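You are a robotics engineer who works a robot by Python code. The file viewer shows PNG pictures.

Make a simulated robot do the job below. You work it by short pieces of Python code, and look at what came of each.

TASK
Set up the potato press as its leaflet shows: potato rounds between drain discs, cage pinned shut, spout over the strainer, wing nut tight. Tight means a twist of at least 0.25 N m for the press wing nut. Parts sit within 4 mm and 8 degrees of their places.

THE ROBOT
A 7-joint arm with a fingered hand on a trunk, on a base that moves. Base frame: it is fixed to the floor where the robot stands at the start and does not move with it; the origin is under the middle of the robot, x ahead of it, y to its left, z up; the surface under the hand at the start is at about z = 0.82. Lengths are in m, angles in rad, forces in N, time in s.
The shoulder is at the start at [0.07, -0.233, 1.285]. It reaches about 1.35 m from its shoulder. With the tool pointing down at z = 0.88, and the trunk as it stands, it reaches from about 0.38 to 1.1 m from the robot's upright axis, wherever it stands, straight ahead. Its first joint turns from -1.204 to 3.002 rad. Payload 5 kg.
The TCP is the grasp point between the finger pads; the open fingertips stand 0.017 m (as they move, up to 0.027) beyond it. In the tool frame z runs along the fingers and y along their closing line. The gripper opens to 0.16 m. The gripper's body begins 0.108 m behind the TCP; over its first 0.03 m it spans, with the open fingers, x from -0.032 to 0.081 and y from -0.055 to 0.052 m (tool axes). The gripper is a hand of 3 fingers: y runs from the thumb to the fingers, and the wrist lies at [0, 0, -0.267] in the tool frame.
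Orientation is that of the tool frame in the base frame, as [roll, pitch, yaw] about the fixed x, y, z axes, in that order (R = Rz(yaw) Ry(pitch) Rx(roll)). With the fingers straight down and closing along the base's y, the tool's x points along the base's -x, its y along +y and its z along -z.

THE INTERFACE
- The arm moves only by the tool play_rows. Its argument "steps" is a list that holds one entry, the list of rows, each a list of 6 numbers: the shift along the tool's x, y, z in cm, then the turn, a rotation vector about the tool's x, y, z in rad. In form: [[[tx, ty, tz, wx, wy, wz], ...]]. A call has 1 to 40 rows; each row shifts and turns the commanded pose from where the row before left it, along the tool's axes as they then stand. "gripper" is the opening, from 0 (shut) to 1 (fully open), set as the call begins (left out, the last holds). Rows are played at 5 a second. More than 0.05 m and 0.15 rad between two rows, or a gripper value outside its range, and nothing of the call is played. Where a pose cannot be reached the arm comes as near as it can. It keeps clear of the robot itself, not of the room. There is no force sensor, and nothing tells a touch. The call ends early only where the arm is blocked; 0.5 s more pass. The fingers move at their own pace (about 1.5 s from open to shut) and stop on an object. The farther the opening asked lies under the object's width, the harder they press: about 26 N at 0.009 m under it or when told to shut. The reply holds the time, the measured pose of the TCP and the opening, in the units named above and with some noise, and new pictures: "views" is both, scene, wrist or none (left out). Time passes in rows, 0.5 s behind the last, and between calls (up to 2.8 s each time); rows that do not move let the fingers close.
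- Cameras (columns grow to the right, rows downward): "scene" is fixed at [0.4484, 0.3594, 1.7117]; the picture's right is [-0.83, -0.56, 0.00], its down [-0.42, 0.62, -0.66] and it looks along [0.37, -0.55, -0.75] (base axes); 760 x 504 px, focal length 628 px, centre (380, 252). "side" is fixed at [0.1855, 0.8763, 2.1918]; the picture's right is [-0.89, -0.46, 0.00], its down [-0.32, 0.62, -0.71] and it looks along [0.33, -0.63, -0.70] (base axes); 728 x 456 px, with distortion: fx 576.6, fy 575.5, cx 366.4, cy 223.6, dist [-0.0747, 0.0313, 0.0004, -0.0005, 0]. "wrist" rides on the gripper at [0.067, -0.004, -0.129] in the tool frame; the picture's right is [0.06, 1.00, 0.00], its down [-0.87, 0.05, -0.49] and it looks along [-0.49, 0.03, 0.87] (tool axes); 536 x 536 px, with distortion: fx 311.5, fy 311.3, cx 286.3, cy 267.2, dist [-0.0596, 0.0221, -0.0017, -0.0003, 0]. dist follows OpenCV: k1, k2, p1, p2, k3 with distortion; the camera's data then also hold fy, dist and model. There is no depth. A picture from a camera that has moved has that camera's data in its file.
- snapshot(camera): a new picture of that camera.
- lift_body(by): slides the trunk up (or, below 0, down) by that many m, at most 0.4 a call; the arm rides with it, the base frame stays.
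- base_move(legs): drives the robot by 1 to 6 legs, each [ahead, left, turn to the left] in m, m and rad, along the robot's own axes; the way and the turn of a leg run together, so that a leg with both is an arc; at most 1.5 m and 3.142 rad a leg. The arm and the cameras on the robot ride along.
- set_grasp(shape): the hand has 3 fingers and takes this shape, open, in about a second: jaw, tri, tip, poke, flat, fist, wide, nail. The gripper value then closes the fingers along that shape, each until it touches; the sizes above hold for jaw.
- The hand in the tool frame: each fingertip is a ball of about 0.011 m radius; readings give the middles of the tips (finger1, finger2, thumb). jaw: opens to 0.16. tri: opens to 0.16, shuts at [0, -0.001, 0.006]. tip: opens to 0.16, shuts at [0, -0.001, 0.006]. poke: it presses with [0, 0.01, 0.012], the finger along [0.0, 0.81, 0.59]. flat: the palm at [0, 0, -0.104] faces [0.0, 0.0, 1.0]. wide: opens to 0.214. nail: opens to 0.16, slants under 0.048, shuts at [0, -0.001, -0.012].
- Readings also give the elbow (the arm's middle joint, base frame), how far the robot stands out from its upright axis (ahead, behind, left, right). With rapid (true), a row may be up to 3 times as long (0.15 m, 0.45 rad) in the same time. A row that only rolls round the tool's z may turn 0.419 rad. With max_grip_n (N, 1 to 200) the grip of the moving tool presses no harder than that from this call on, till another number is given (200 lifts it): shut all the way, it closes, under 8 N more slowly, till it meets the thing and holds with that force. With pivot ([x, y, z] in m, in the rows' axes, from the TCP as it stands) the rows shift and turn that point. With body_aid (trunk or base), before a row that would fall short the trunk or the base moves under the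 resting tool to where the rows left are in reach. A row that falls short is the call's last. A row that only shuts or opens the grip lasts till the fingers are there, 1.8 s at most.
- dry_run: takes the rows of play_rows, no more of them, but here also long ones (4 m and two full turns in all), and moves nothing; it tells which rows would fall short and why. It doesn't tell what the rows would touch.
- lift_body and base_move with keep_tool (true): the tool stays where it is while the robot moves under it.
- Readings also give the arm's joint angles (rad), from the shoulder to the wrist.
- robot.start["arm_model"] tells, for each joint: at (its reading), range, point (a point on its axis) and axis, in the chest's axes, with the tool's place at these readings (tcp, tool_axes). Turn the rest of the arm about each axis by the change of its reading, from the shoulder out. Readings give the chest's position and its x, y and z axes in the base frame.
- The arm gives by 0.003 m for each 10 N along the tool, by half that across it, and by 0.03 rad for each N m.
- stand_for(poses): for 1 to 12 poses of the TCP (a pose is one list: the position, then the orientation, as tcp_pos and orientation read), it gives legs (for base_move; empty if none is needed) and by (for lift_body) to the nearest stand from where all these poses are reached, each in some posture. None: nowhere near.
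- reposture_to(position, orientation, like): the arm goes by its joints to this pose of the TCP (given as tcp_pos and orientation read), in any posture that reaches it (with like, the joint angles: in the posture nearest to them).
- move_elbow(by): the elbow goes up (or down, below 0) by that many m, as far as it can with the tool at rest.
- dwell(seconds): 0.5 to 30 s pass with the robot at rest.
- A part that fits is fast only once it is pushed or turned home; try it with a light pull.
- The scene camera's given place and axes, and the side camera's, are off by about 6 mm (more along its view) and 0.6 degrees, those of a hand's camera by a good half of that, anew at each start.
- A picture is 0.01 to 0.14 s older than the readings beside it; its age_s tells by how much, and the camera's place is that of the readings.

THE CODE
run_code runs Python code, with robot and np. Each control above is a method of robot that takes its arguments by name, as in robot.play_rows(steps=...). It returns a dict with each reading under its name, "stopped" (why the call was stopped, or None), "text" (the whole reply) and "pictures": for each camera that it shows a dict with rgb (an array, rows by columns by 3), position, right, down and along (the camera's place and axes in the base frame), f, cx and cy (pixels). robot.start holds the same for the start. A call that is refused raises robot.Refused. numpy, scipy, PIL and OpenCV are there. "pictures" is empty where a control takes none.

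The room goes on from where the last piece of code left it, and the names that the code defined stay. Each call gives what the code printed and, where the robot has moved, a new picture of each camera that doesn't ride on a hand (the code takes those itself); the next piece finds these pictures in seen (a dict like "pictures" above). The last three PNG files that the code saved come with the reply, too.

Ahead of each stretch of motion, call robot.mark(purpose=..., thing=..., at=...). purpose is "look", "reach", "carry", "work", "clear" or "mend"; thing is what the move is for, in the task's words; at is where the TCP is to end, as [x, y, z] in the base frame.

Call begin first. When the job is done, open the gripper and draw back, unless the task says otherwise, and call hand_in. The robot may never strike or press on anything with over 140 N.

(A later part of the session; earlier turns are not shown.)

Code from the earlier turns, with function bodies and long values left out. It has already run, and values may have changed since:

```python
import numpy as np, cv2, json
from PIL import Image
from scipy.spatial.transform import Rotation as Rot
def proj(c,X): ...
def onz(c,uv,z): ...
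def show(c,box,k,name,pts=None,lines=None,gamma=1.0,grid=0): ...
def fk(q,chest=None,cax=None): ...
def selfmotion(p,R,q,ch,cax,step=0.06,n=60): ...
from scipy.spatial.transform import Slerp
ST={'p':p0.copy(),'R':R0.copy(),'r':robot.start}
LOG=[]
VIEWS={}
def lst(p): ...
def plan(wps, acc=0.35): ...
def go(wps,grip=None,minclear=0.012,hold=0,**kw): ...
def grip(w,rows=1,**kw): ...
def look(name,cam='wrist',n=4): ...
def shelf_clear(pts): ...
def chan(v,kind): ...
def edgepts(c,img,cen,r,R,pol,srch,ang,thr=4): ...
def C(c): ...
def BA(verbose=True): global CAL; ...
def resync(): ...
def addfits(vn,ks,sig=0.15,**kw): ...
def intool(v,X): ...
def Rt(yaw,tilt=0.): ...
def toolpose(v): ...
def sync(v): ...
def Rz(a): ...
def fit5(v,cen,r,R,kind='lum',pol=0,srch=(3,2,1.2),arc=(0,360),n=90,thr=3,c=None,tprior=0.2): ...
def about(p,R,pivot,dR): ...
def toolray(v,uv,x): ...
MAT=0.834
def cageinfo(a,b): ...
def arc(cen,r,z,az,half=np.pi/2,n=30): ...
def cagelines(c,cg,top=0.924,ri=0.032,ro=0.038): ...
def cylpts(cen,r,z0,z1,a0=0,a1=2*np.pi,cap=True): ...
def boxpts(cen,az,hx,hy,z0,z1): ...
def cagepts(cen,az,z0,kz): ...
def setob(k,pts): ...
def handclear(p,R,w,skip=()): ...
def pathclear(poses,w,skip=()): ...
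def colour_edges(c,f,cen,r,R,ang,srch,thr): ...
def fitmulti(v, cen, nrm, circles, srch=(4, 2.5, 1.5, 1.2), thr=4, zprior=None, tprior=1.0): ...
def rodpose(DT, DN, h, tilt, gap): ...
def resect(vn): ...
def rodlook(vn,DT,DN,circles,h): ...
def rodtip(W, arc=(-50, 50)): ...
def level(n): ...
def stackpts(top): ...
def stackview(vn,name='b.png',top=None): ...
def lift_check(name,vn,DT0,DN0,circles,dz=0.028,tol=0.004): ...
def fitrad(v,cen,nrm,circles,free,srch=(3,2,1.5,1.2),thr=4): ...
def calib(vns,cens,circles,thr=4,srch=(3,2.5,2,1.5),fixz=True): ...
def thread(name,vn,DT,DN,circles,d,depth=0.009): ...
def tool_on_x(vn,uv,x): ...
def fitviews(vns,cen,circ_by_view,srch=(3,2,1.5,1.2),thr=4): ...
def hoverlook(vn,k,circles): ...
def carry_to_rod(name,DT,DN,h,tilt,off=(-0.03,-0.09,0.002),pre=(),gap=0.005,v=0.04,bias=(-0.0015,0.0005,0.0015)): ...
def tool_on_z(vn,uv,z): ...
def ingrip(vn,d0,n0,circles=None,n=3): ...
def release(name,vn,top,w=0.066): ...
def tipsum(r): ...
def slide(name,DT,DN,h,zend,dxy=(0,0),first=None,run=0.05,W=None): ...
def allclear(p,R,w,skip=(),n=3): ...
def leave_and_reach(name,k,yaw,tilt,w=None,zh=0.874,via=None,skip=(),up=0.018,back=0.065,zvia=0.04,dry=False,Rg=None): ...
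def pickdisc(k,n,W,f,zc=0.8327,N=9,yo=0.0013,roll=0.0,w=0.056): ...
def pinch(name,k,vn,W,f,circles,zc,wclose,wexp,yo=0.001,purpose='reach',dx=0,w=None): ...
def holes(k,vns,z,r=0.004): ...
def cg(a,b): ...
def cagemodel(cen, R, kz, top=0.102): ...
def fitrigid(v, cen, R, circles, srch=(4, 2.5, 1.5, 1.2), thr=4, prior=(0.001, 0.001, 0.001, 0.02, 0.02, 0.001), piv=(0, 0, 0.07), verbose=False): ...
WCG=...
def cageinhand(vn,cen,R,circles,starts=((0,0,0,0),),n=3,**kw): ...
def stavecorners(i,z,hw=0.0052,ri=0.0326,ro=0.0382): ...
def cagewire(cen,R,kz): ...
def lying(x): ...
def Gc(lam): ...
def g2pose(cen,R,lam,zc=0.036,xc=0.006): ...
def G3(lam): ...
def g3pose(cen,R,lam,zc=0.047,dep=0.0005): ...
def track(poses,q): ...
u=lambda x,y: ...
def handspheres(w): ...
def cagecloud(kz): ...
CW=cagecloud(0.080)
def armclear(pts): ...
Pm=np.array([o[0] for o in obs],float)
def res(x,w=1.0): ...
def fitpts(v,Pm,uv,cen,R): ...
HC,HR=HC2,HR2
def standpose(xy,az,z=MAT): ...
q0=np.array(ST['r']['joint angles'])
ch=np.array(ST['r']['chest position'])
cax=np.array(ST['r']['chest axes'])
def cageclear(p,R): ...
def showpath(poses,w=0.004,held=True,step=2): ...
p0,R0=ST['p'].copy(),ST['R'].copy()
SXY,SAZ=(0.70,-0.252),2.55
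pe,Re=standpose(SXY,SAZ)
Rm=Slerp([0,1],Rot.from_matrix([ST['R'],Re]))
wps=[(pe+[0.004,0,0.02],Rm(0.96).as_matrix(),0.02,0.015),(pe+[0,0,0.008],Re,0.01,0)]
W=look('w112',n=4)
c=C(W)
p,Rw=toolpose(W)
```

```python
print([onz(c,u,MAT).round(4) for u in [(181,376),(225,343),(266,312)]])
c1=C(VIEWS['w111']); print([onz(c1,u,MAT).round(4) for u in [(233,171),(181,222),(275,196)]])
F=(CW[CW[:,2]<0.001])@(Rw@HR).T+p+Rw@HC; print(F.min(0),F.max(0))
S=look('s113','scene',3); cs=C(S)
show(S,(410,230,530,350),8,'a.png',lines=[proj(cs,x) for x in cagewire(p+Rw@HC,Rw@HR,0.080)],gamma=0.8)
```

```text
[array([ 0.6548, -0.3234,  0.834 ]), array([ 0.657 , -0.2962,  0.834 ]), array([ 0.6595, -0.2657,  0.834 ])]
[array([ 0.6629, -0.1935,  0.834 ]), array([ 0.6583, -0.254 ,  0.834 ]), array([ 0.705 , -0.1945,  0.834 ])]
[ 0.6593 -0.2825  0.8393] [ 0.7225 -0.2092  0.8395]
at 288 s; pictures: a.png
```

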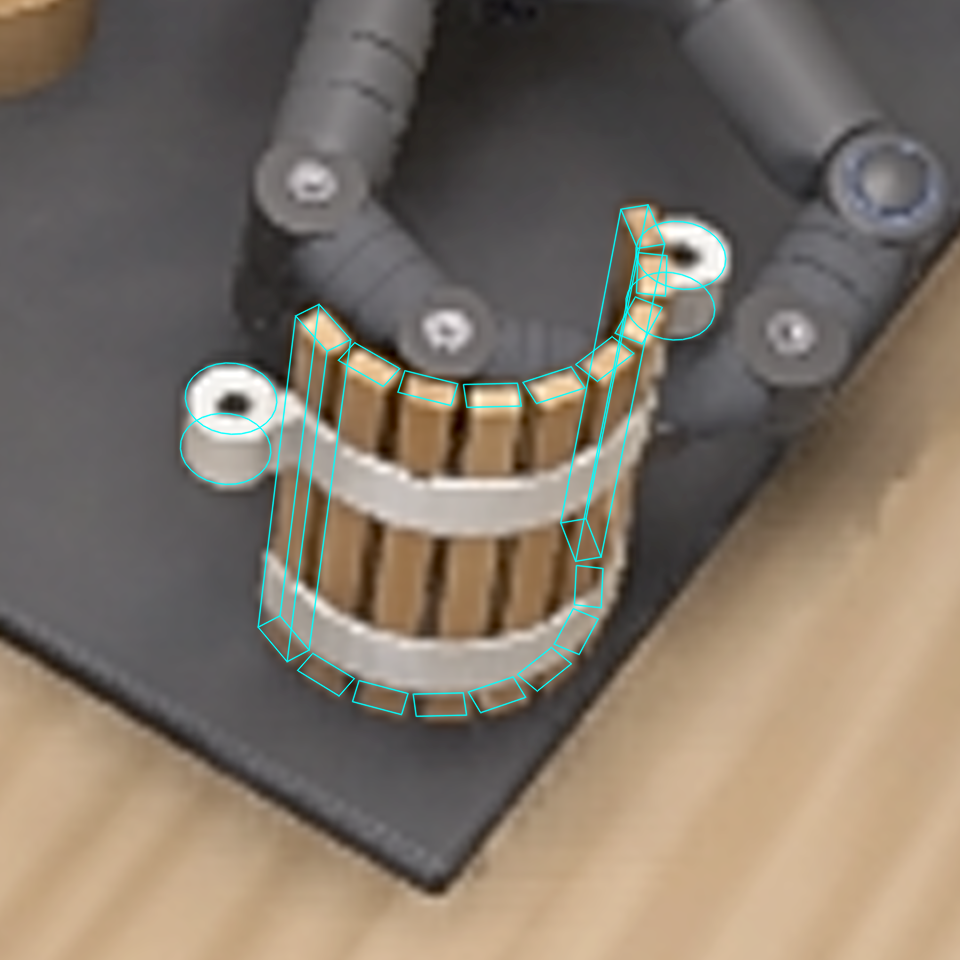

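```python
W0=W; pa=ST['p'].copy()
go([(pa+[0.007,0,-0.002],Re,0.004,0.002),(pa+[0.008,0,-0.008],Re,0.003,0)],hold=1)
W=look('w114',n=4); c=C(W); p,Rw=toolpose(W)
show(W,(180,60,536,400),3,'a.png',gamma=0.6,lines=[proj(c,x) for x in cagewire(p+Rw@HC,Rw@HR,0.080)],grid=20)
print(p+Rw@HC,Rw@HR)
def shift(A,B,boxes):
    out=[]
    for x0,y0,x1,y1 in boxes:
        a=cv2.cvtColor(A['rgb'],cv2.COLOR_RGB2GRAY).astype(np.float32); b=cv2.cvtColor(B['rgb'],cv2.COLOR_RGB2GRAY).astype(np.float32)
        M=np.float32([[1,0,x0],[0,1,y0]])
        try:
            cc,M=cv2.findTransformECC(a[y0:y1,x0:x1],b,M,cv2.MOTION_TRANSLATION,(3,100,1e-5),None,3); out.append((round(float(M[0,2]-x0),2),round(float(M[1,2]-y0),2),round(cc,2)))
        except Exception as e: out.append(None)
    return out
print(shift(W0,W,[(232,204,268,228),(465,183,492,197),(283,120,303,150)]))
S=look('s114','scene',3); cs=C(S)
show(S,(410,230,530,350),8,'b.png',lines=[proj(cs,x) for x in cagewire(p+Rw@HC,Rw@HR,0.080)],gamma=0.8)
```

```text
4 rows; clear (np.float64(0.358), np.float64(0.358), array([ 1.69,  0.67, -1.6 ,  1.79, -0.88,  1.39,  2.3 ]), np.float64(0.0))
t 288.9 tcp [ 0.6758 -0.2648  0.8766] err mm [-0.2  2.7  0.4] rot [-0. -1. -4.] w 0.0029 stop None
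   q [1.691, 0.665, -1.593, 1.796, -0.885, 1.375, 2.306] elb [0.4596, -0.7796, 0.9998] chest z 0.9438 shelf 0.362 tips [[0.0154, 0.0098, -0.0132], [-0.0152, 0.01, -0.0127], [0.0001, -0.0131, -0.0126]]
[ 0.7077 -0.2503  0.8332] [[-0.8279 -0.5608 -0.0007]
 [ 0.5608 -0.8279  0.0005]
 [-0.0008  0.      1.    ]]
[(-2.88, -0.46, 1.0), (0.95, -2.06, 0.99), (-3.6, -0.85, 0.97)]
at 289 s; pictures: scene, side, a.png, b.png
```

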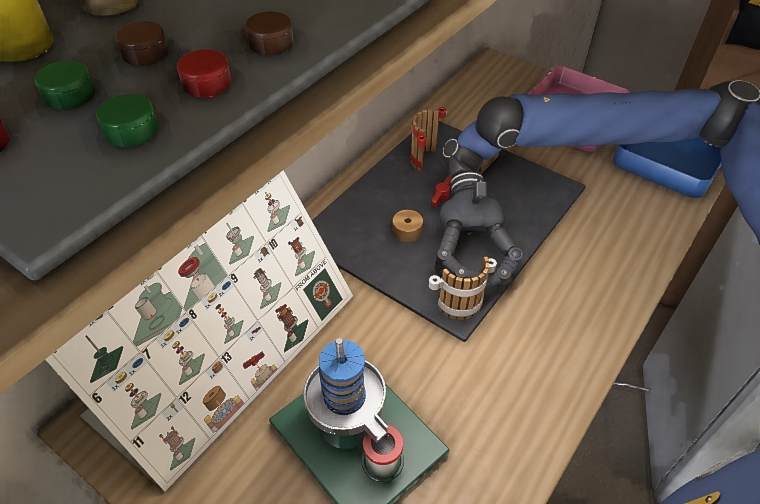

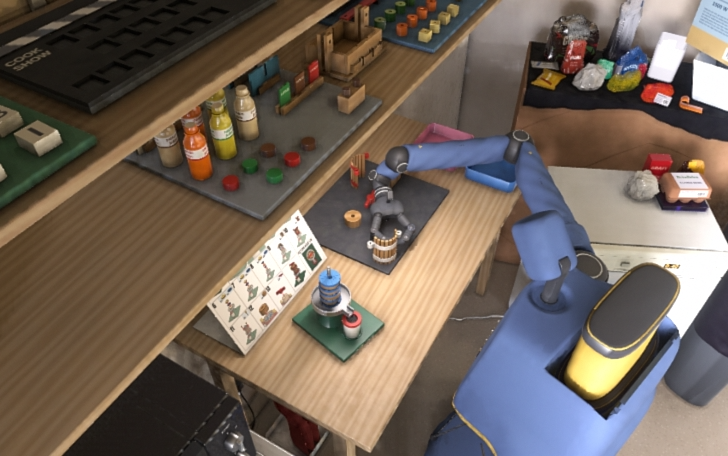

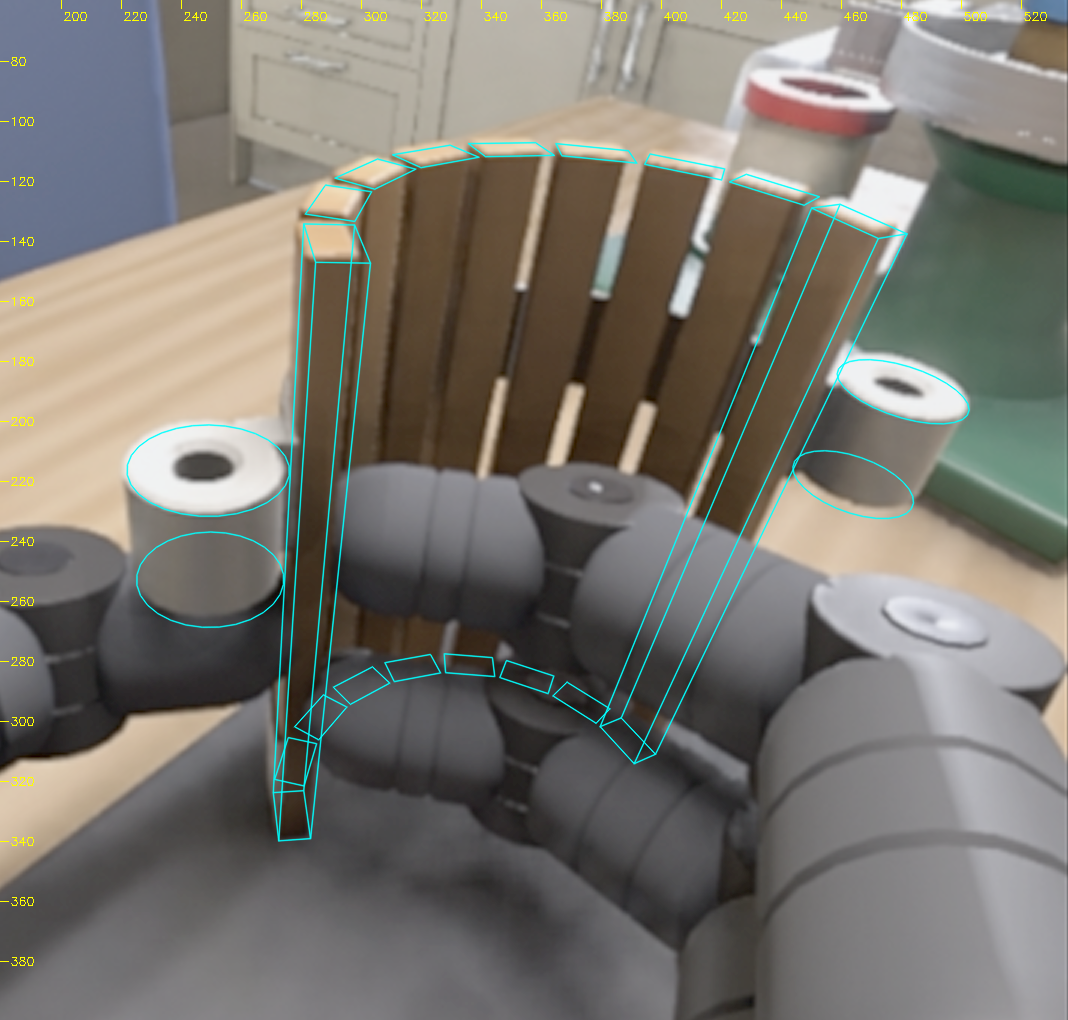

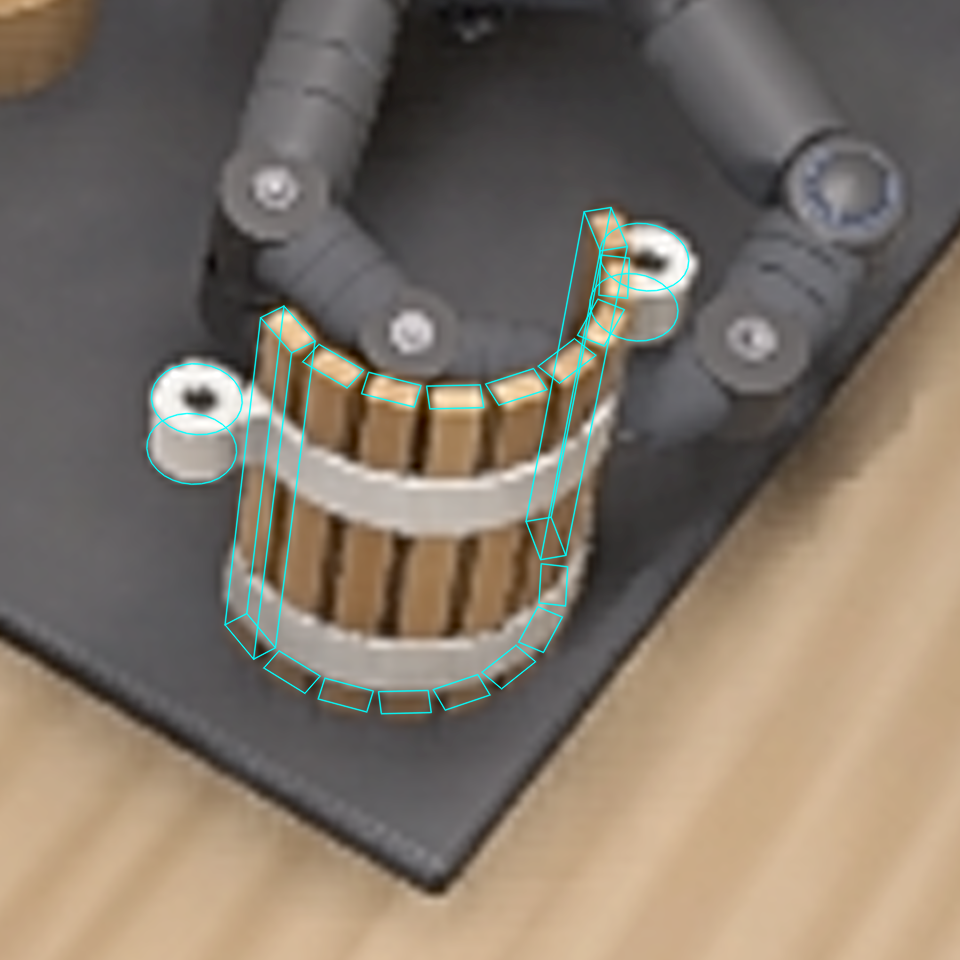

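```python
for r,p_,R_ in LOG[-26:]:
    print(r['clock'],np.round(r['tcp_pos'],4),r['width'],r['fingertips'])
print([k for k in VIEWS][-30:])
print(WCG)
```

```text
230.7 [ 0.9694 -0.6281  0.8369] 0.0553 [[0.0151, 0.0364, -0.0053], [-0.0153, 0.0374, -0.0053], [0.0006, -0.0391, -0.0089]]
231.8 [ 0.9698 -0.6289  0.8328] 0.0467 [[0.0146, 0.0332, -0.0121], [-0.0143, 0.0329, -0.0124], [0.0007, -0.0359, -0.0107]]
232.9 [ 0.9703 -0.6285  0.8556] 0.0468 [[0.0146, 0.0332, -0.0121], [-0.0153, 0.0323, -0.011], [-0.0006, -0.0356, -0.0119]]
238.6 [0.7289 0.0393 1.0557] 0.0465 [[0.0146, 0.0332, -0.0121], [-0.0153, 0.0323, -0.011], [-0.0006, -0.0356, -0.0119]]
239.9 [0.7321 0.0357 1.0438] 0.0465 [[0.0146, 0.0332, -0.0121], [-0.0153, 0.0323, -0.011], [-0.0006, -0.0356, -0.0119]]
242.5 [0.7331 0.0351 0.9893] 0.0465 [[0.0146, 0.0332, -0.0121], [-0.0153, 0.0323, -0.011], [-0.0006, -0.0356, -0.0119]]
244.1 [0.7332 0.0352 0.9893] 0.0701 [[0.015, 0.046, 0.0053], [-0.0153, 0.0463, 0.0049], [0.0002, -0.0466, 0.0033]]
249.0 [ 0.9858 -0.4121  0.9011] 0.0701 [[0.015, 0.046, 0.0053], [-0.0153, 0.0463, 0.0049], [0.0001, -0.0468, 0.005]]
250.9 [ 0.9847 -0.4142  0.838 ] 0.0552 [[0.0151, 0.038, -0.0052], [-0.0146, 0.0389, -0.0058], [0.0008, -0.0404, -0.0085]]
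252.2 [ 0.9835 -0.4127  0.8338] 0.0483 [[0.0145, 0.0338, -0.0118], [-0.015, 0.0336, -0.0122], [-0.0002, -0.0368, -0.01]]
253.8 [ 0.9847 -0.4145  0.8506] 0.0483 [[0.0152, 0.0344, -0.0103], [-0.0146, 0.0354, -0.011], [-0.0004, -0.0367, -0.0115]]
259.5 [0.7301 0.0368 1.0573] 0.0482 [[0.0152, 0.0344, -0.0103], [-0.0146, 0.0354, -0.011], [-0.0004, -0.0367, -0.0115]]
260.6 [0.7299 0.0351 1.0456] 0.0481 [[0.0151, 0.0339, -0.0112], [-0.0142, 0.0334, -0.0117], [-0.0004, -0.0367, -0.0115]]
262.2 [0.7298 0.035  1.0043] 0.0483 [[0.0151, 0.0339, -0.0112], [-0.0152, 0.0357, -0.0114], [-0.0004, -0.0367, -0.0115]]
263.8 [0.73   0.0346 1.0014] 0.0738 [[0.0153, 0.047, 0.006], [-0.0153, 0.0472, 0.007], [-0.0001, -0.0488, 0.0053]]
268.0 [ 0.9461 -0.2796  0.9454] 0.1297 [[0.0149, 0.0751, 0.0075], [-0.0147, 0.0752, 0.0074], [0.0002, -0.0758, 0.0053]]
269.3 [ 0.9445 -0.2822  0.9112] 0.1297 [[0.0149, 0.0751, 0.0075], [-0.0147, 0.0752, 0.0074], [0.0002, -0.0758, 0.0053]]
270.4 [ 0.9445 -0.2823  0.9112] 0.104 [[0.0146, 0.0598, 0.0065], [-0.0148, 0.0605, 0.0073], [-0.0005, -0.0713, 0.0049]]
271.8 [ 0.9434 -0.2808  0.9244] 0.0926 [[0.0148, 0.0566, 0.0061], [-0.0143, 0.056, 0.0057], [-0.0013, -0.0576, 0.0051]]
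277.0 [ 0.953  -0.2661  0.8861] 0.0278 [[0.0149, 0.0249, -0.0121], [-0.0148, 0.025, -0.0114], [0.0008, -0.0264, -0.013]]
278.5 [ 0.9659 -0.2739  0.8537] 0.0215 [[0.0155, 0.0223, -0.0124], [-0.0148, 0.0205, -0.0116], [-0.0002, -0.0222, -0.0127]]
279.8 [ 0.9661 -0.2739  0.8538] 0.0048 [[0.0151, 0.0133, -0.0119], [-0.0152, 0.0112, -0.0124], [0.0, -0.0151, -0.0134]]
280.8 [ 0.965  -0.2731  0.8644] 0.0033 [[0.015, 0.012, -0.0121], [-0.0152, 0.0112, -0.0124], [0.0006, -0.0114, -0.0143]]
285.2 [ 0.7552 -0.2616  0.9107] 0.0026 [[0.0149, 0.0105, -0.0123], [-0.0152, 0.0112, -0.0124], [0.0, -0.013, -0.0139]]
287.8 [ 0.6677 -0.2659  0.8836] 0.0026 [[0.0149, 0.0105, -0.0123], [-0.0148, 0.0112, -0.0123], [0.0, -0.013, -0.0139]]
288.9 [ 0.6758 -0.2648  0.8766] 0.0029 [[0.0154, 0.0098, -0.0132], [-0.0152, 0.01, -0.0127], [0.0001, -0.0131, -0.0126]]
['s92', 'd92', 'w93', 'w94', 'w95', 's95', 'w96', 'w97', 'w98', 'w99', 's99', 'w100', 's100', 'w101', 'w102', 'w103', 'w104', 'w105', 's105', 'd105', 'w106', 'w107', 'w108', 'w109', 'w110', 'w111', 'w112', 's113', 'w114', 's114']
[((0, 0.05, 0.08), 0.009, -20, 130), ((0, -0.05, 0.08), 0.009, -130, 20), ((0, 0.05, 0.0795), 0.0033, -100, 100), ((0, -0.05, 0.0795), 0.0033, -100, 100), ((0, 0.05, 0.08), 0.0038, 130, 230), ((0, -0.05, 0.08), 0.0038, 130, 230), ((0, 0, 0), 0.0326, -70, 70), ((0, 0, 0.102), 0.0384, -85, 85)]
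at 289 s; pictures: none, as the robot has not moved
```

```python
ims=[show(VIEWS[k],(80,150,480,370),2.6,None,gamma=0.7,grid=20) for k in ('w102','w103','w104')]
Image.fromarray(np.vstack(ims)).save('a.png')
for k in ('w101','w102','w103','w104','w105'): print(k,VIEWS[k]['read']['clock'])
```

```text
w101 269.3
w102 270.4
w103 270.4
w104 271.8
w105 271.8
at 289 s; pictures: a.png
```

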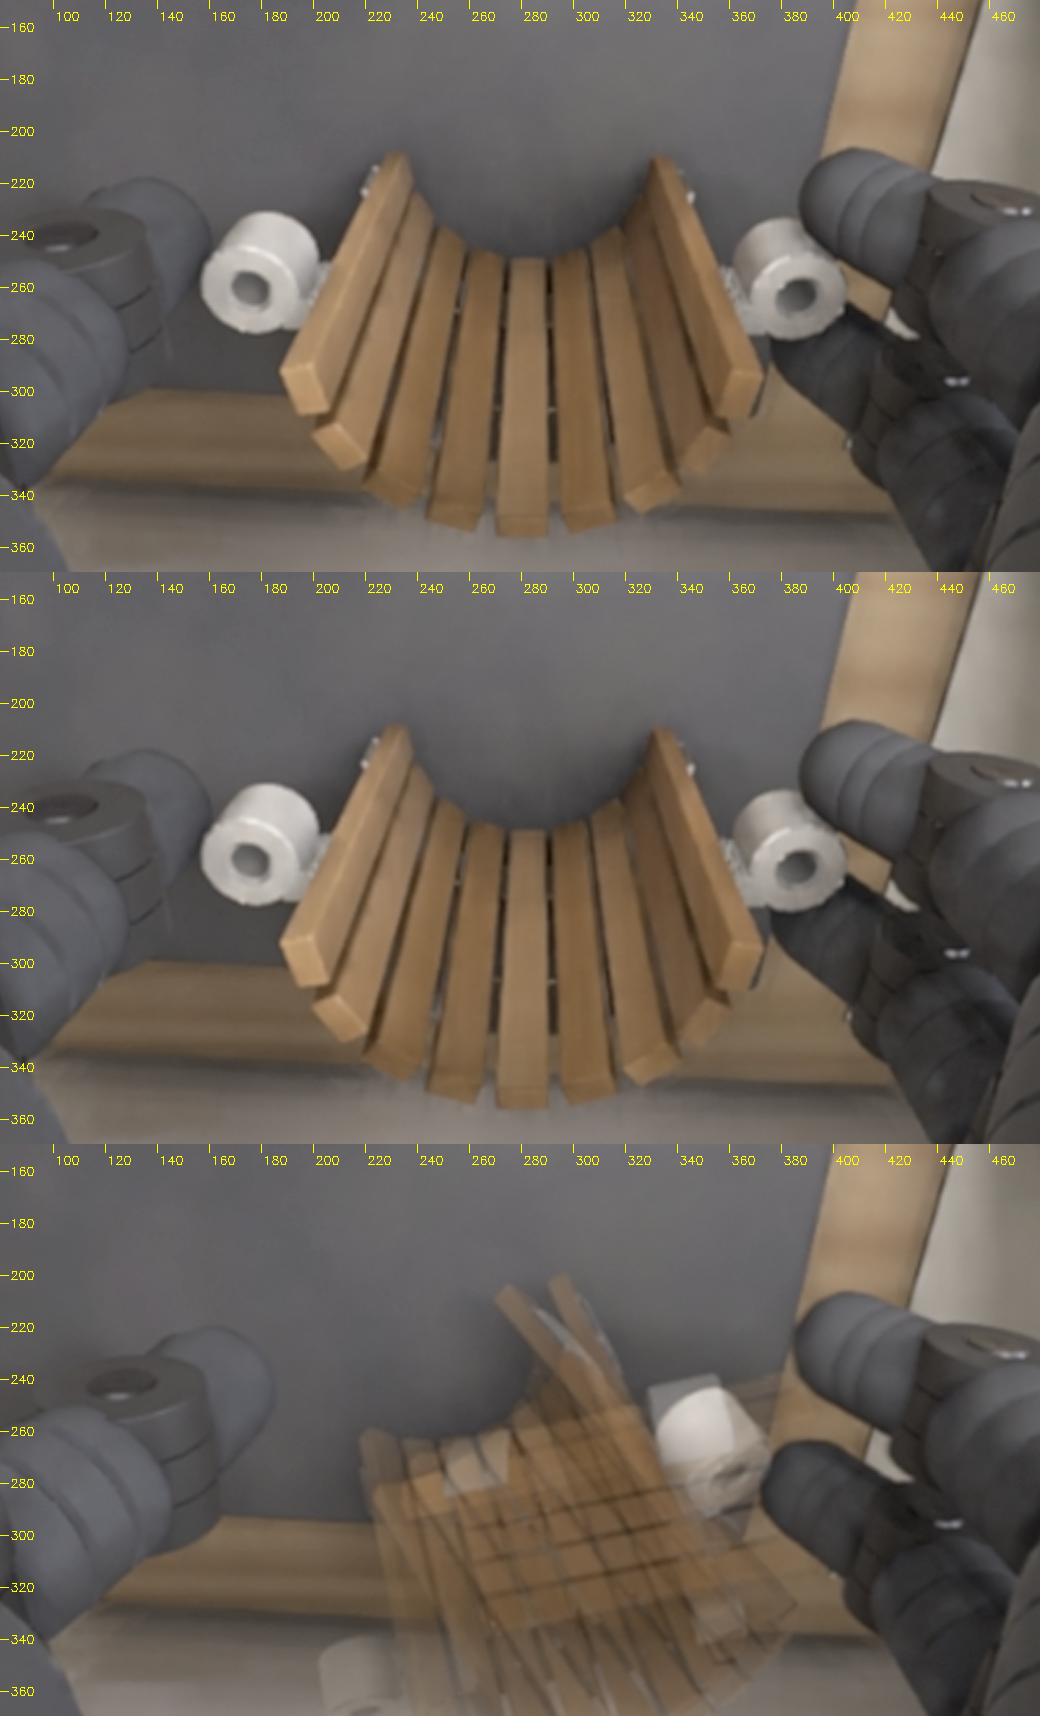

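```python
uv=[(281,145.5),(299,146),(271,339.5),(282.5,339.5),(247,214.7),(477.3,188.5),(478.5,134.5)]
ce,Rc,e=fitpts(W,Pm[:7],uv,p+Rw@HC,Rw@HR); print(ce,Rc,e.round(1))
SC=np.r_[ce[:2],MAT]; SAZ=np.arctan2(Rc[1,0],Rc[0,0]); print(SC,SAZ)
setob('wcage',CW@Rz(SAZ).T+SC)
for w in (0.012,0.02,0.026): print(w,allclear(p,Rw,w,n=2))
robot.mark(purpose='clear',thing='white-knuckle cage half',at=[float(v) for v in ST['p']])
r=grip(0.02,rows=1)
W=look('w115',n=4); c=C(W); p,Rw=toolpose(W)
show(W,(180,60,536,400),3,'a.png',gamma=0.6,lines=[proj(c,x) for x in cagewire(SC,Rz(SAZ),0.080)],grid=20)
```

```text
[ 0.7074 -0.2507  0.8335] [[-0.83   -0.5577 -0.01  ]
 [ 0.5577 -0.83    0.0022]
 [-0.0095 -0.0038  0.9999]] [ 0.1  0.2  0.3 -0.1  0.5  0.4 -0.4 -0.4 -0.6 -0.2  0.3 -0.9 -0.2  0.8]
[ 0.7074 -0.2507  0.834 ] 2.549925268071924
0.012 [(0.8, 'wcage'), (42.0, 'nut')]
0.02 [(4.8, 'wcage'), (42.0, 'nut')]
0.026 [(7.8, 'wcage'), (42.0, 'nut')]
t 290.2 tcp [ 0.6759 -0.264   0.875 ] err mm [-0.1  3.5 -1.2] rot [-5. -3. -3.] w 0.0189 stop None
   q [1.691, 0.665, -1.595, 1.798, -0.885, 1.372, 2.304] elb [0.4596, -0.7796, 0.9998] chest z 0.9436 shelf 0.363 tips [[0.0149, 0.0201, -0.0126], [-0.0148, 0.0197, -0.012], [-0.0004, -0.0215, -0.0125]]
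at 290 s; pictures: scene, side, a.png
```

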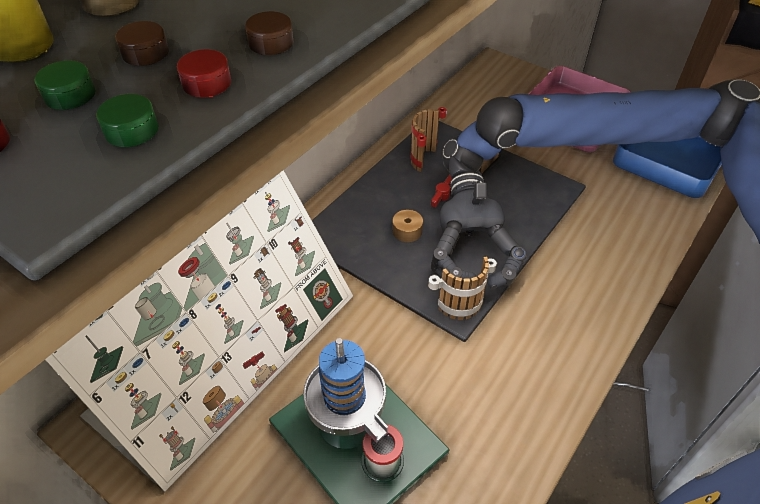

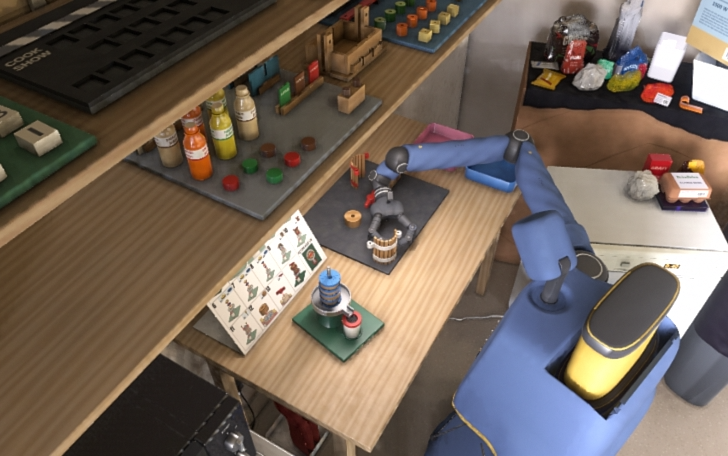

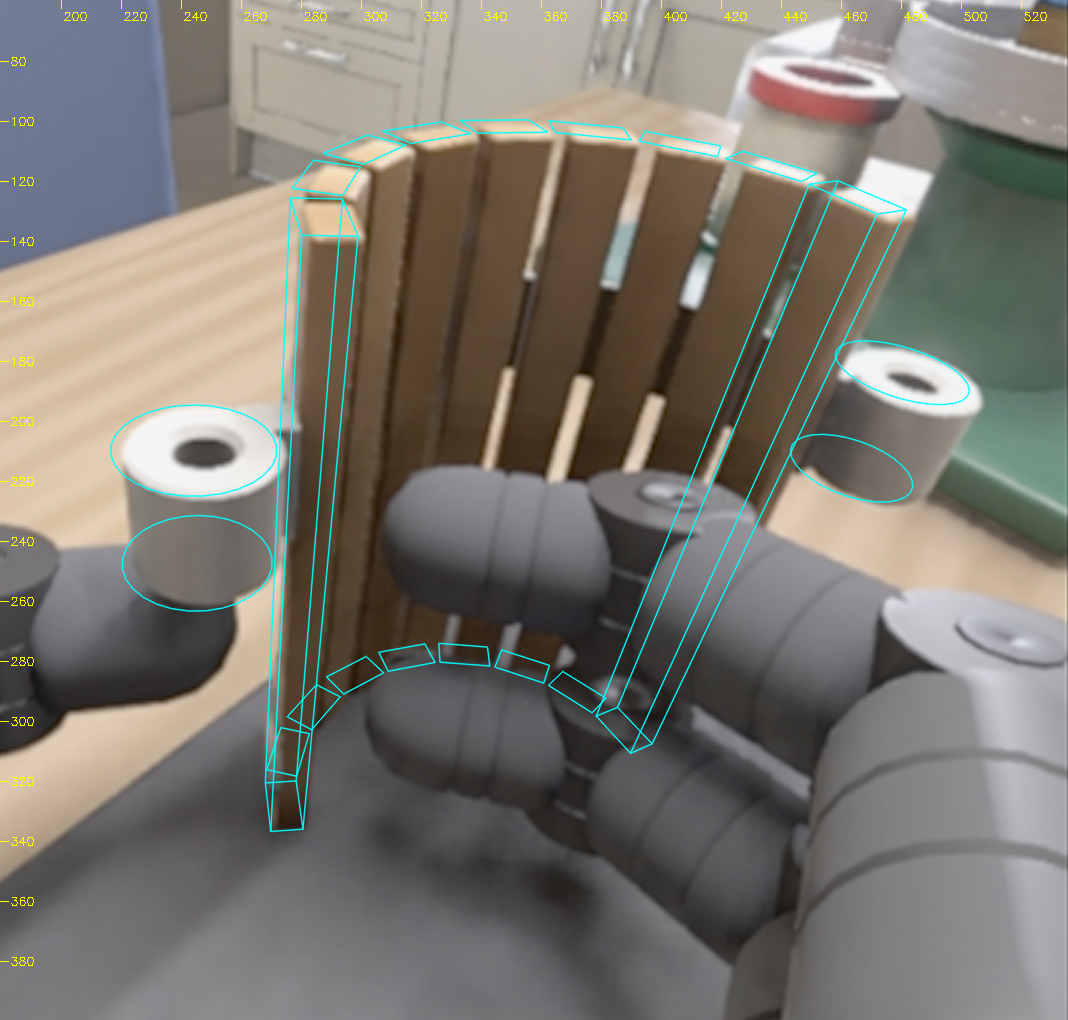

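```python
SC=SC+np.r_[(Rw[:,1]*0.001)[:2],0]; setob('wcage',CW@Rz(SAZ).T+SC)
sync(W); pa,Ra=ST['p'].copy(),ST['R'].copy()
tdir=Rz(SAZ)@np.array([np.sin(np.radians(80)),-np.cos(np.radians(80)),0]); arc=Rz(SAZ)[:,0]
Rg=Rt(SAZ-np.pi); Rm=Slerp([0,1],Rot.from_matrix([Ra,Rg]))
p1=pa-arc*0.022+[0,0,0.002]; p2=pa-arc*0.042+[0,0,0.016]
w1=[(p1,Ra,0.008,0.008),(p2,Rm(0.05).as_matrix(),0.012,0)]
po=plan(w1); showpath(po,0.02,False,1)
sv=(ST['p'].copy(),ST['R'].copy()); ST['p'],ST['R']=p2,Rm(0.05).as_matrix()
ph=np.r_[SC[:2],0.955]
w2=[(np.r_[(SC-arc*0.055)[:2],0.945],Rm(0.45).as_matrix(),0.03,0.03),(np.r_[(SC-arc*0.012)[:2],0.972],Rm(0.92).as_matrix(),0.03,0.015),(ph,Rg,0.012,0)]
po2=plan(w2); ST['p'],ST['R']=sv
for i,(p_,R_) in enumerate(po2): print(i,p_.round(3),[allclear(p_,R_,w,n=1)[0] for w in (0.02,0.06,0.09,0.126)])
showpath(po+po2,0.126,False,3)
```

```text
0 [ 0.682 -0.269  0.874] [ 1.71  0.66 -1.64  1.77 -0.89  1.41  2.26] 0.0 elb [ 0.46 -0.78  1.01] arm 0.029 sh 0.36 [(3.5, 'wcage')] 17 
1 [ 0.688 -0.273  0.875] [ 1.73  0.66 -1.66  1.75 -0.89  1.42  2.24] 0.0 elb [ 0.46 -0.77  1.02] arm 0.023 sh 0.36 [(3.1, 'wcage')] 18 
2 [ 0.694 -0.277  0.876] [ 1.74  0.65 -1.68  1.74 -0.9   1.44  2.22] 0.0 elb [ 0.47 -0.77  1.02] arm 0.018 sh 0.36 [(5.3, 'wcage')] 19 
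3 [ 0.701 -0.282  0.881] [ 1.79  0.63 -1.73  1.72 -0.9   1.45  2.19] 0.0 elb [ 0.47 -0.76  1.04] arm 0.012 sh 0.34 [(5.1, 'wcage')] 24 
4 [ 0.708 -0.286  0.887] [ 1.84  0.62 -1.78  1.7  -0.91  1.47  2.15] 0.0 elb [ 0.47 -0.76  1.07] arm 0.01 sh 0.32 [(6.6, 'wcage')] 31 
5 [ 0.711 -0.289  0.889] [ 1.87  0.61 -1.81  1.69 -0.91  1.48  2.14] 0.0 elb [ 0.47 -0.75  1.08] arm 0.011 sh 0.31 [(9.4, 'wcage')] 34 
0 [ 0.714 -0.288  0.892] [(10.2, 'wcage'), (5.9, 'wcage'), (13.0, 'wcage'), (18.2, 'wcage')]
1 [ 0.719 -0.287  0.899] [(13.7, 'wcage'), (5.6, 'wcage'), (9.2, 'wcage'), (19.8, 'wcage')]
2 [ 0.726 -0.286  0.909] [(18.9, 'wcage'), (8.5, 'wcage'), (7.5, 'wcage'), (21.6, 'wcage')]
3 [ 0.734 -0.284  0.919] [(26.2, 'wcage'), (13.7, 'wcage'), (8.6, 'wcage'), (19.7, 'wcage')]
4 [ 0.741 -0.283  0.929] [(33.9, 'wcage'), (21.6, 'wcage'), (12.8, 'wcage'), (20.3, 'wcage')]
5 [ 0.744 -0.28   0.938] [(40.5, 'wcage'), (28.5, 'wcage'), (18.2, 'wcage'), (23.1, 'wcage')]
6 [ 0.745 -0.278  0.945] [(42.3, 'wcage'), (31.6, 'wcage'), (22.4, 'wcage'), (26.0, 'wcage')]
7 [ 0.743 -0.275  0.95 ] [(42.0, 'wcage'), (31.0, 'wcage'), (25.2, 'wcage'), (28.4, 'wcage')]
8 [ 0.74  -0.272  0.955] [(41.0, 'wcage'), (29.7, 'wcage'), (24.5, 'wcage'), (30.5, 'wcage')]
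9 [ 0.735 -0.268  0.959] [(39.1, 'wcage'), (27.8, 'wcage'), (22.8, 'wcage'), (32.5, 'wcage')]
10 [ 0.729 -0.264  0.963] [(37.8, 'wcage'), (26.6, 'wcage'), (21.8, 'wcage'), (32.5, 'wcage')]
11 [ 0.724 -0.261  0.967] [(37.5, 'wcage'), (26.4, 'wcage'), (21.7, 'wcage'), (32.8, 'wcage')]
12 [ 0.721 -0.259  0.968] [(36.9, 'wcage'), (26.1, 'wcage'), (21.6, 'wcage'), (33.0, 'wcage')]
13 [ 0.718 -0.257  0.968] [(35.5, 'wcage'), (24.8, 'wcage'), (20.6, 'wcage'), (32.5, 'wcage')]
14 [ 0.713 -0.254  0.964] [(30.9, 'wcage'), (20.1, 'wcage'), (16.6, 'wcage'), (29.8, 'wcage')]
15 [ 0.71  -0.251  0.958] [(24.5, 'wcage'), (13.7, 'wcage'), (11.8, 'wcage'), (26.8, 'wcage')]
16 [ 0.708 -0.25   0.955] [(21.3, 'wcage'), (10.7, 'wcage'), (9.9, 'wcage'), (25.7, 'wcage')]
0 [ 0.682 -0.269  0.874] [ 1.71  0.66 -1.64  1.77 -0.89  1.41  2.26] 0.0 elb [ 0.46 -0.78  1.01] arm 0.029 sh 0.36 [(-6.7, 'wcage')] 14 
3 [ 0.701 -0.282  0.881] [ 1.79  0.63 -1.73  1.72 -0.9   1.45  2.19] 0.0 elb [ 0.47 -0.76  1.04] arm 0.012 sh 0.34 [(6.9, 'wcage')] 21 
6 [ 0.714 -0.288  0.892] [ 1.9   0.6  -1.83  1.68 -0.91  1.48  2.12] 0.0 elb [ 0.47 -0.75  1.09] arm 0.015 sh 0.3 [(18.2, 'wcage')] 33 
9 [ 0.734 -0.284  0.919] [ 2.14  0.48 -2.03  1.65 -0.91  1.45  1.99] 0.0 elb [ 0.47 -0.69  1.21] arm 0.088 sh 0.2 [(19.7, 'wcage')] 62 
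12 [ 0.745 -0.278  0.945] [ 2.33  0.38 -2.14  1.67 -0.92  1.35  1.9 ] 0.0 elb [ 0.45 -0.62  1.3 ] arm 0.167 sh 0.12 [(26.0, 'wcage')] 90 
15 [ 0.735 -0.268  0.959] [ 2.48  0.33 -2.15  1.77 -0.94  1.17  1.88] 0.0 elb [ 0.41 -0.58  1.36] arm 0.174 sh 0.08 [(32.5, 'wcage')] 105 
18 [ 0.721 -0.259  0.968] [ 2.59  0.29 -2.13  1.88 -0.96  0.98  1.9 ] 0.0 elb [ 0.37 -0.55  1.4 ] arm 0.177 sh 0.07 [(33.0, 'wcage')] 115 
21 [ 0.71  -0.251  0.958] [ 2.63  0.28 -2.11  1.96 -0.96  0.87  1.94] 0.0 elb [ 0.36 -0.53  1.41] arm 0.177 sh 0.09 [(26.8, 'wcage')] 107 
22 [ 0.708 -0.25   0.955] [ 2.63  0.27 -2.11  1.98 -0.96  0.85  1.95] 0.0 elb [ 0.36 -0.53  1.42] arm 0.177 sh 0.09 [(25.7, 'wcage')] 104
at 290 s; pictures: none, as the robot has not moved
```

```python
dd=Rz(SAZ-0.1)[:,0]
p1=pa-dd*0.02+[0,0,0.001]; p2=pa-dd*0.04+[0,0,0.016]
w1=[(p1,Rm(0.09).as_matrix(),0.008,0.008),(p2,Rm(0.2).as_matrix(),0.012,0)]
po=plan(w1); showpath(po,0.02,False,1); print([allclear(p_,R_,0.02,skip=('wcage',),n=1) for p_,R_ in po])
ST['p'],ST['R']=p2,Rm(0.2).as_matrix()
w2=[(np.r_[(SC-arc*0.05)[:2],0.94],Rm(0.55).as_matrix(),0.035,0.03),(np.r_[(SC-arc*0.012)[:2],0.968],Rm(0.93).as_matrix(),0.03,0.015),(ph,Rg,0.012,0)]
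po2=plan(w2); ST['p'],ST['R']=sv
for i,(p_,R_) in enumerate(po2): print(i,p_.round(3),[allclear(p_,R_,w,n=1)[0][0] for w in (0.02,0.06,0.09,0.126)],allclear(p_,R_,0.126,skip=('wcage',),n=1))
```

```text
0 [ 0.68  -0.268  0.874] [ 1.73  0.66 -1.65  1.78 -0.9   1.39  2.25] 0.0 elb [ 0.46 -0.77  1.02] arm 0.032 sh 0.36 [(4.2, 'wcage')] 17 
1 [ 0.683 -0.27   0.874] [ 1.77  0.65 -1.69  1.77 -0.91  1.4   2.21] 0.0 elb [ 0.46 -0.77  1.03] arm 0.03 sh 0.35 [(4.1, 'wcage')] 18 
2 [ 0.686 -0.273  0.874] [ 1.8   0.64 -1.72  1.76 -0.92  1.4   2.18] 0.0 elb [ 0.46 -0.77  1.05] arm 0.029 sh 0.33 [(4.2, 'wcage')] 19 
3 [ 0.69  -0.276  0.875] [ 1.84  0.63 -1.76  1.75 -0.92  1.4   2.15] 0.0 elb [ 0.47 -0.76  1.06] arm 0.028 sh 0.32 [(5.2, 'wcage')] 21 
4 [ 0.693 -0.279  0.876] [ 1.87  0.62 -1.79  1.75 -0.93  1.41  2.12] 0.0 elb [ 0.47 -0.75  1.08] arm 0.029 sh 0.31 [(6.8, 'wcage')] 23 
5 [ 0.697 -0.282  0.88 ] [ 1.92  0.6  -1.84  1.74 -0.94  1.41  2.09] 0.0 elb [ 0.47 -0.75  1.1 ] arm 0.034 sh 0.29 [(4.3, 'wcage')] 27 
6 [ 0.701 -0.286  0.884] [ 1.97  0.59 -1.88  1.73 -0.95  1.41  2.05] 0.0 elb [ 0.47 -0.74  1.12] arm 0.04 sh 0.27 [(3.8, 'wcage')] 31 
7 [ 0.705 -0.289  0.887] [ 2.01  0.57 -1.92  1.72 -0.96  1.41  2.02] 0.0 elb [ 0.47 -0.73  1.14] arm 0.049 sh 0.26 [(6.0, 'wcage')] 36 
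8 [ 0.707 -0.291  0.889] [ 2.03  0.56 -1.94  1.71 -0.96  1.41  2.  ] 0.0 elb [ 0.47 -0.73  1.15] arm 0.053 sh 0.25 [(7.9, 'wcage')] 38 
[[(38.1, 'rcage')], [(36.5, 'rcage')], [(35.6, 'rcage')], [(35.8, 'rcage')], [(37.5, 'rcage')], [(42.6, 'rcage')], [(50.1, 'rcage')], [(56.1, 'block')], [(57.5, 'block')]]
0 [ 0.71  -0.29   0.893] [8.6, 8.7, 15.9, 11.1] [(59.9, 'block')]
1 [ 0.716 -0.288  0.9  ] [12.1, 7.3, 12.8, 12.5] [(68.4, 'block')]
2 [ 0.726 -0.285  0.911] [18.4, 9.5, 9.6, 17.8] [(82.4, 'block')]
3 [ 0.735 -0.282  0.924] [28.5, 16.4, 10.8, 20.8] [(96.0, 'block')]
4 [ 0.74  -0.278  0.935] [36.3, 24.4, 15.4, 21.7] [(107.9, 'block')]
5 [ 0.741 -0.275  0.942] [36.3, 27.7, 19.2, 23.9] [(115.4, 'block')]
6 [ 0.738 -0.271  0.949] [34.6, 26.2, 22.2, 26.3] [(122.8, 'leaflet')]
7 [ 0.733 -0.267  0.955] [32.9, 23.9, 20.5, 28.8] [(128.4, 'leaflet')]
8 [ 0.727 -0.263  0.96 ] [32.8, 22.8, 19.1, 30.8] [(135.0, 'leaflet')]
9 [ 0.722 -0.26   0.963] [33.2, 22.7, 18.9, 31.0] [(140.0, 'leaflet')]
10 [ 0.72  -0.258  0.964] [32.9, 22.4, 18.6, 31.1] [(142.5, 'leaflet')]
11 [ 0.714 -0.254  0.963] [30.1, 19.3, 16.1, 29.4] [(145.2, 'leaflet')]
12 [ 0.71  -0.251  0.958] [24.3, 13.5, 11.7, 26.8] [(145.3, 'leaflet')]
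13 [ 0.708 -0.25   0.955] [21.3, 10.7, 9.9, 25.7] [(145.3, 'leaflet')]
at 290 s; pictures: none, as the robot has not moved
```

```python
p1=pa-dd*0.024+[0,0,0.0]; p2=pa-dd*0.044+[0,0,0.013]
w1=[(p1,Rm(0.10).as_matrix(),0.009,0.008),(p2,Rm(0.21).as_matrix(),0.014,0)]
print([allclear(p_,R_,0.02,n=1)[0][0] for p_,R_ in plan(w1)])
robot.mark(purpose='clear',thing='white-knuckle cage half',at=[float(v) for v in p2])
go(w1)
ph=np.r_[SC[:2],0.938]-Rg[:,1]*0.0047
w2=[(np.r_[(SC-arc*0.052)[:2],0.938],Rm(0.58).as_matrix(),0.035,0.03),(np.r_[(SC-arc*0.012)[:2],0.96],Rm(0.95).as_matrix(),0.03,0.015),(ph,Rg,0.012,0)]
print([allclear(p_,R_,0.126,n=1)[0][0] for p_,R_ in plan(w2)])
robot.mark(purpose='mend',thing='white-knuckle cage half',at=[float(ph[0]),float(ph[1]),0.9125])
go(w2,grip=0.126,max_grip_n=20)
W=look('w116',n=4); c=C(W); p,Rw=toolpose(W)
show(W,(80,120,480,400),2.8,'a.png',gamma=0.7,lines=[proj(c,x) for x in cagewire(SC,Rz(SAZ),0.080)],grid=20)
show(W,(80,120,480,400),2.8,'b.png',gamma=0.7,grid=20)
```

```text
[4.2, 4.0, 4.5, 6.4, 8.6, 7.5, 8.1, 10.7, 12.3]
9 rows; clear (np.float64(0.249), np.float64(0.249), array([ 2.03,  0.55, -1.94,  1.71, -0.96,  1.4 ,  2.  ]), np.float64(0.0))
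t 292.3 tcp [ 0.7126 -0.2942  0.8882] err mm [ 2.2 -1.   1.8] rot [-0. -1. -5.] w 0.019 stop None
   q [2.032, 0.548, -1.93, 1.709, -0.974, 1.4, 1.998] elb [0.4671, -0.7254, 1.1533] chest z 0.9436 shelf 0.247 tips [[0.0149, 0.0201, -0.0126], [-0.0149, 0.0211, -0.0118], [-0.0004, -0.0215, -0.0125]]
[14.5, 15.4, 18.4, 23.4, 22.8, 23.7, 24.7, 25.5, 26.7, 28.0, 26.5, 24.0, 17.1, 13.2]
14 rows; clear (np.float64(0.078), np.float64(0.078), array([ 2.56,  0.3 , -2.02,  1.99, -1.05,  0.8 ,  1.95]), np.float64(0.0))
t 295.5 tcp [ 0.7041 -0.2556  0.9396] err mm [-1.4 -1.6  1.6] rot [ 3. -3. -5.] w 0.124 stop None
   q [2.574, 0.291, -2.044, 1.993, -1.026, 0.805, 1.953] elb [0.3741, -0.555, 1.3997] chest z 0.9439 shelf 0.101 tips [[0.0145, 0.0731, 0.007], [-0.0151, 0.0733, 0.0058], [0.0, -0.075, 0.0045]]
at 296 s; pictures: scene, side, a.png, b.png
```

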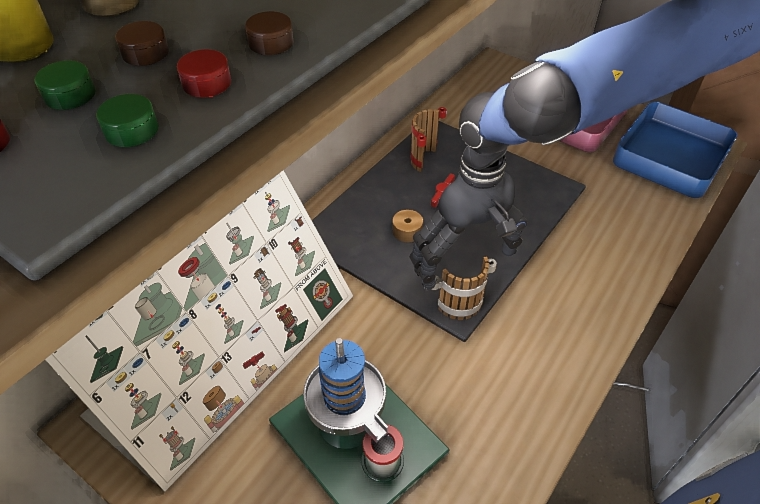

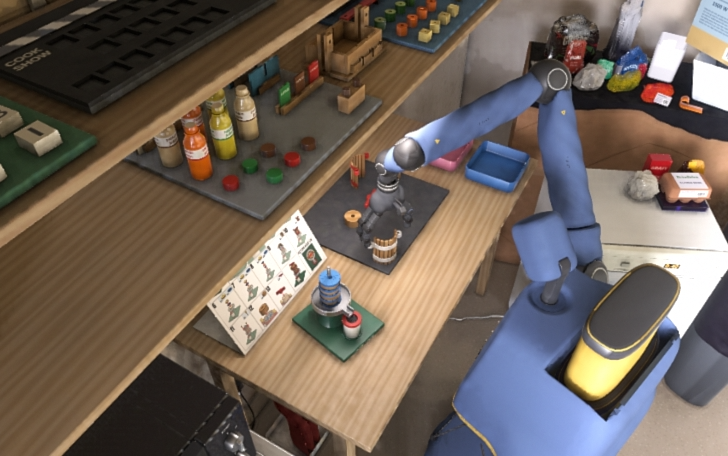

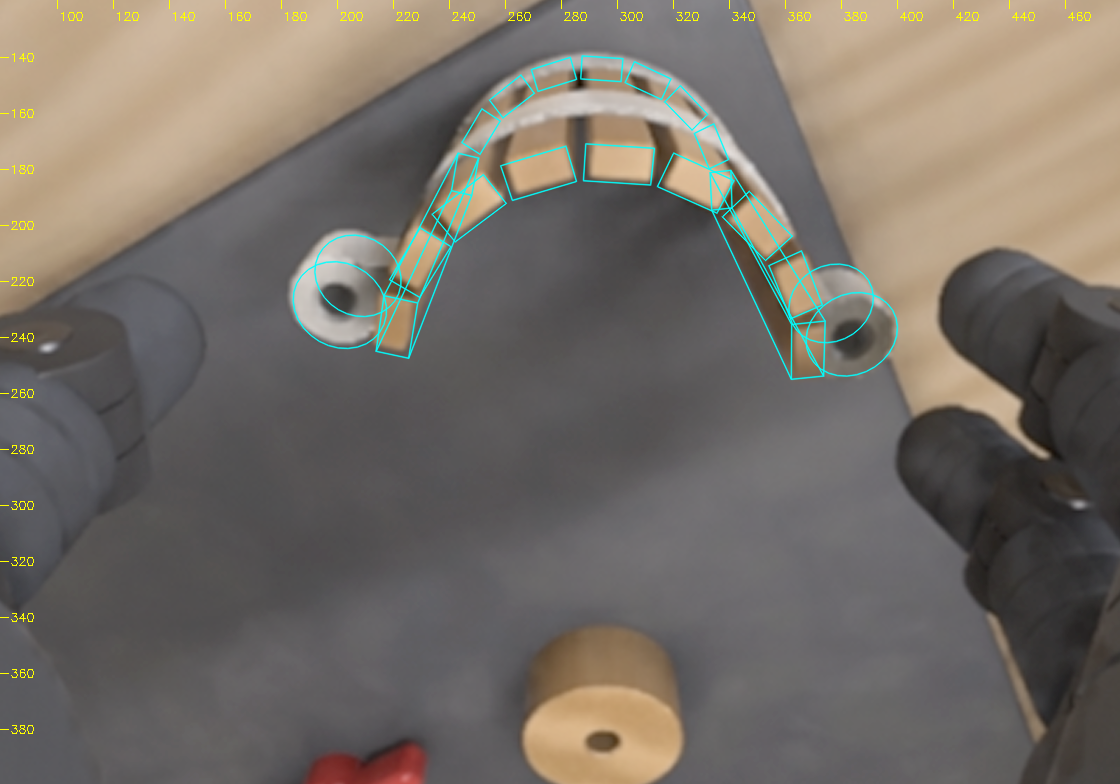

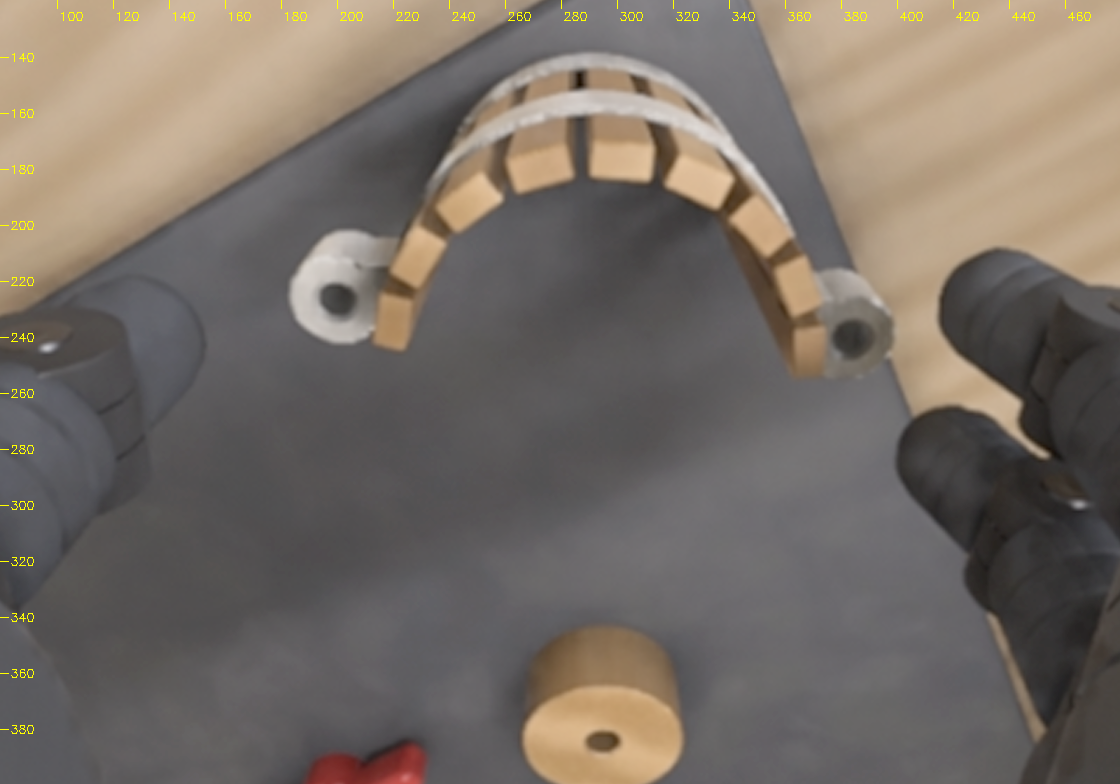

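```python
def sphere_outline(v,ct,r):
    p,R=toolpose(v); c=C(v); X=p+R@np.array(ct); d=X-c['position']; L=np.linalg.norm(d); d/=L
    a=np.cross(d,[0.3,0.2,1.]); a/=np.linalg.norm(a); b=np.cross(d,a); t=np.linspace(0,2*np.pi,60)[:,None]
    return proj(c,X-d*r*r/L+r*np.sqrt(1-r*r/L/L)*(a*np.cos(t)+b*np.sin(t)))
tp=ST['r']['fingertips']
L=[sphere_outline(W,tp[0],0.0095),sphere_outline(W,tp[1],0.0095),sphere_outline(W,tp[2],0.011)]
a=show(W,(90,195,230,300),7,None,gamma=0.7,lines=L,grid=20); b=show(W,(340,195,480,300),7,None,gamma=0.7,lines=L,grid=20)
Image.fromarray(np.vstack([a,b])).save('a.png')
```

```text
at 296 s; pictures: a.png
```

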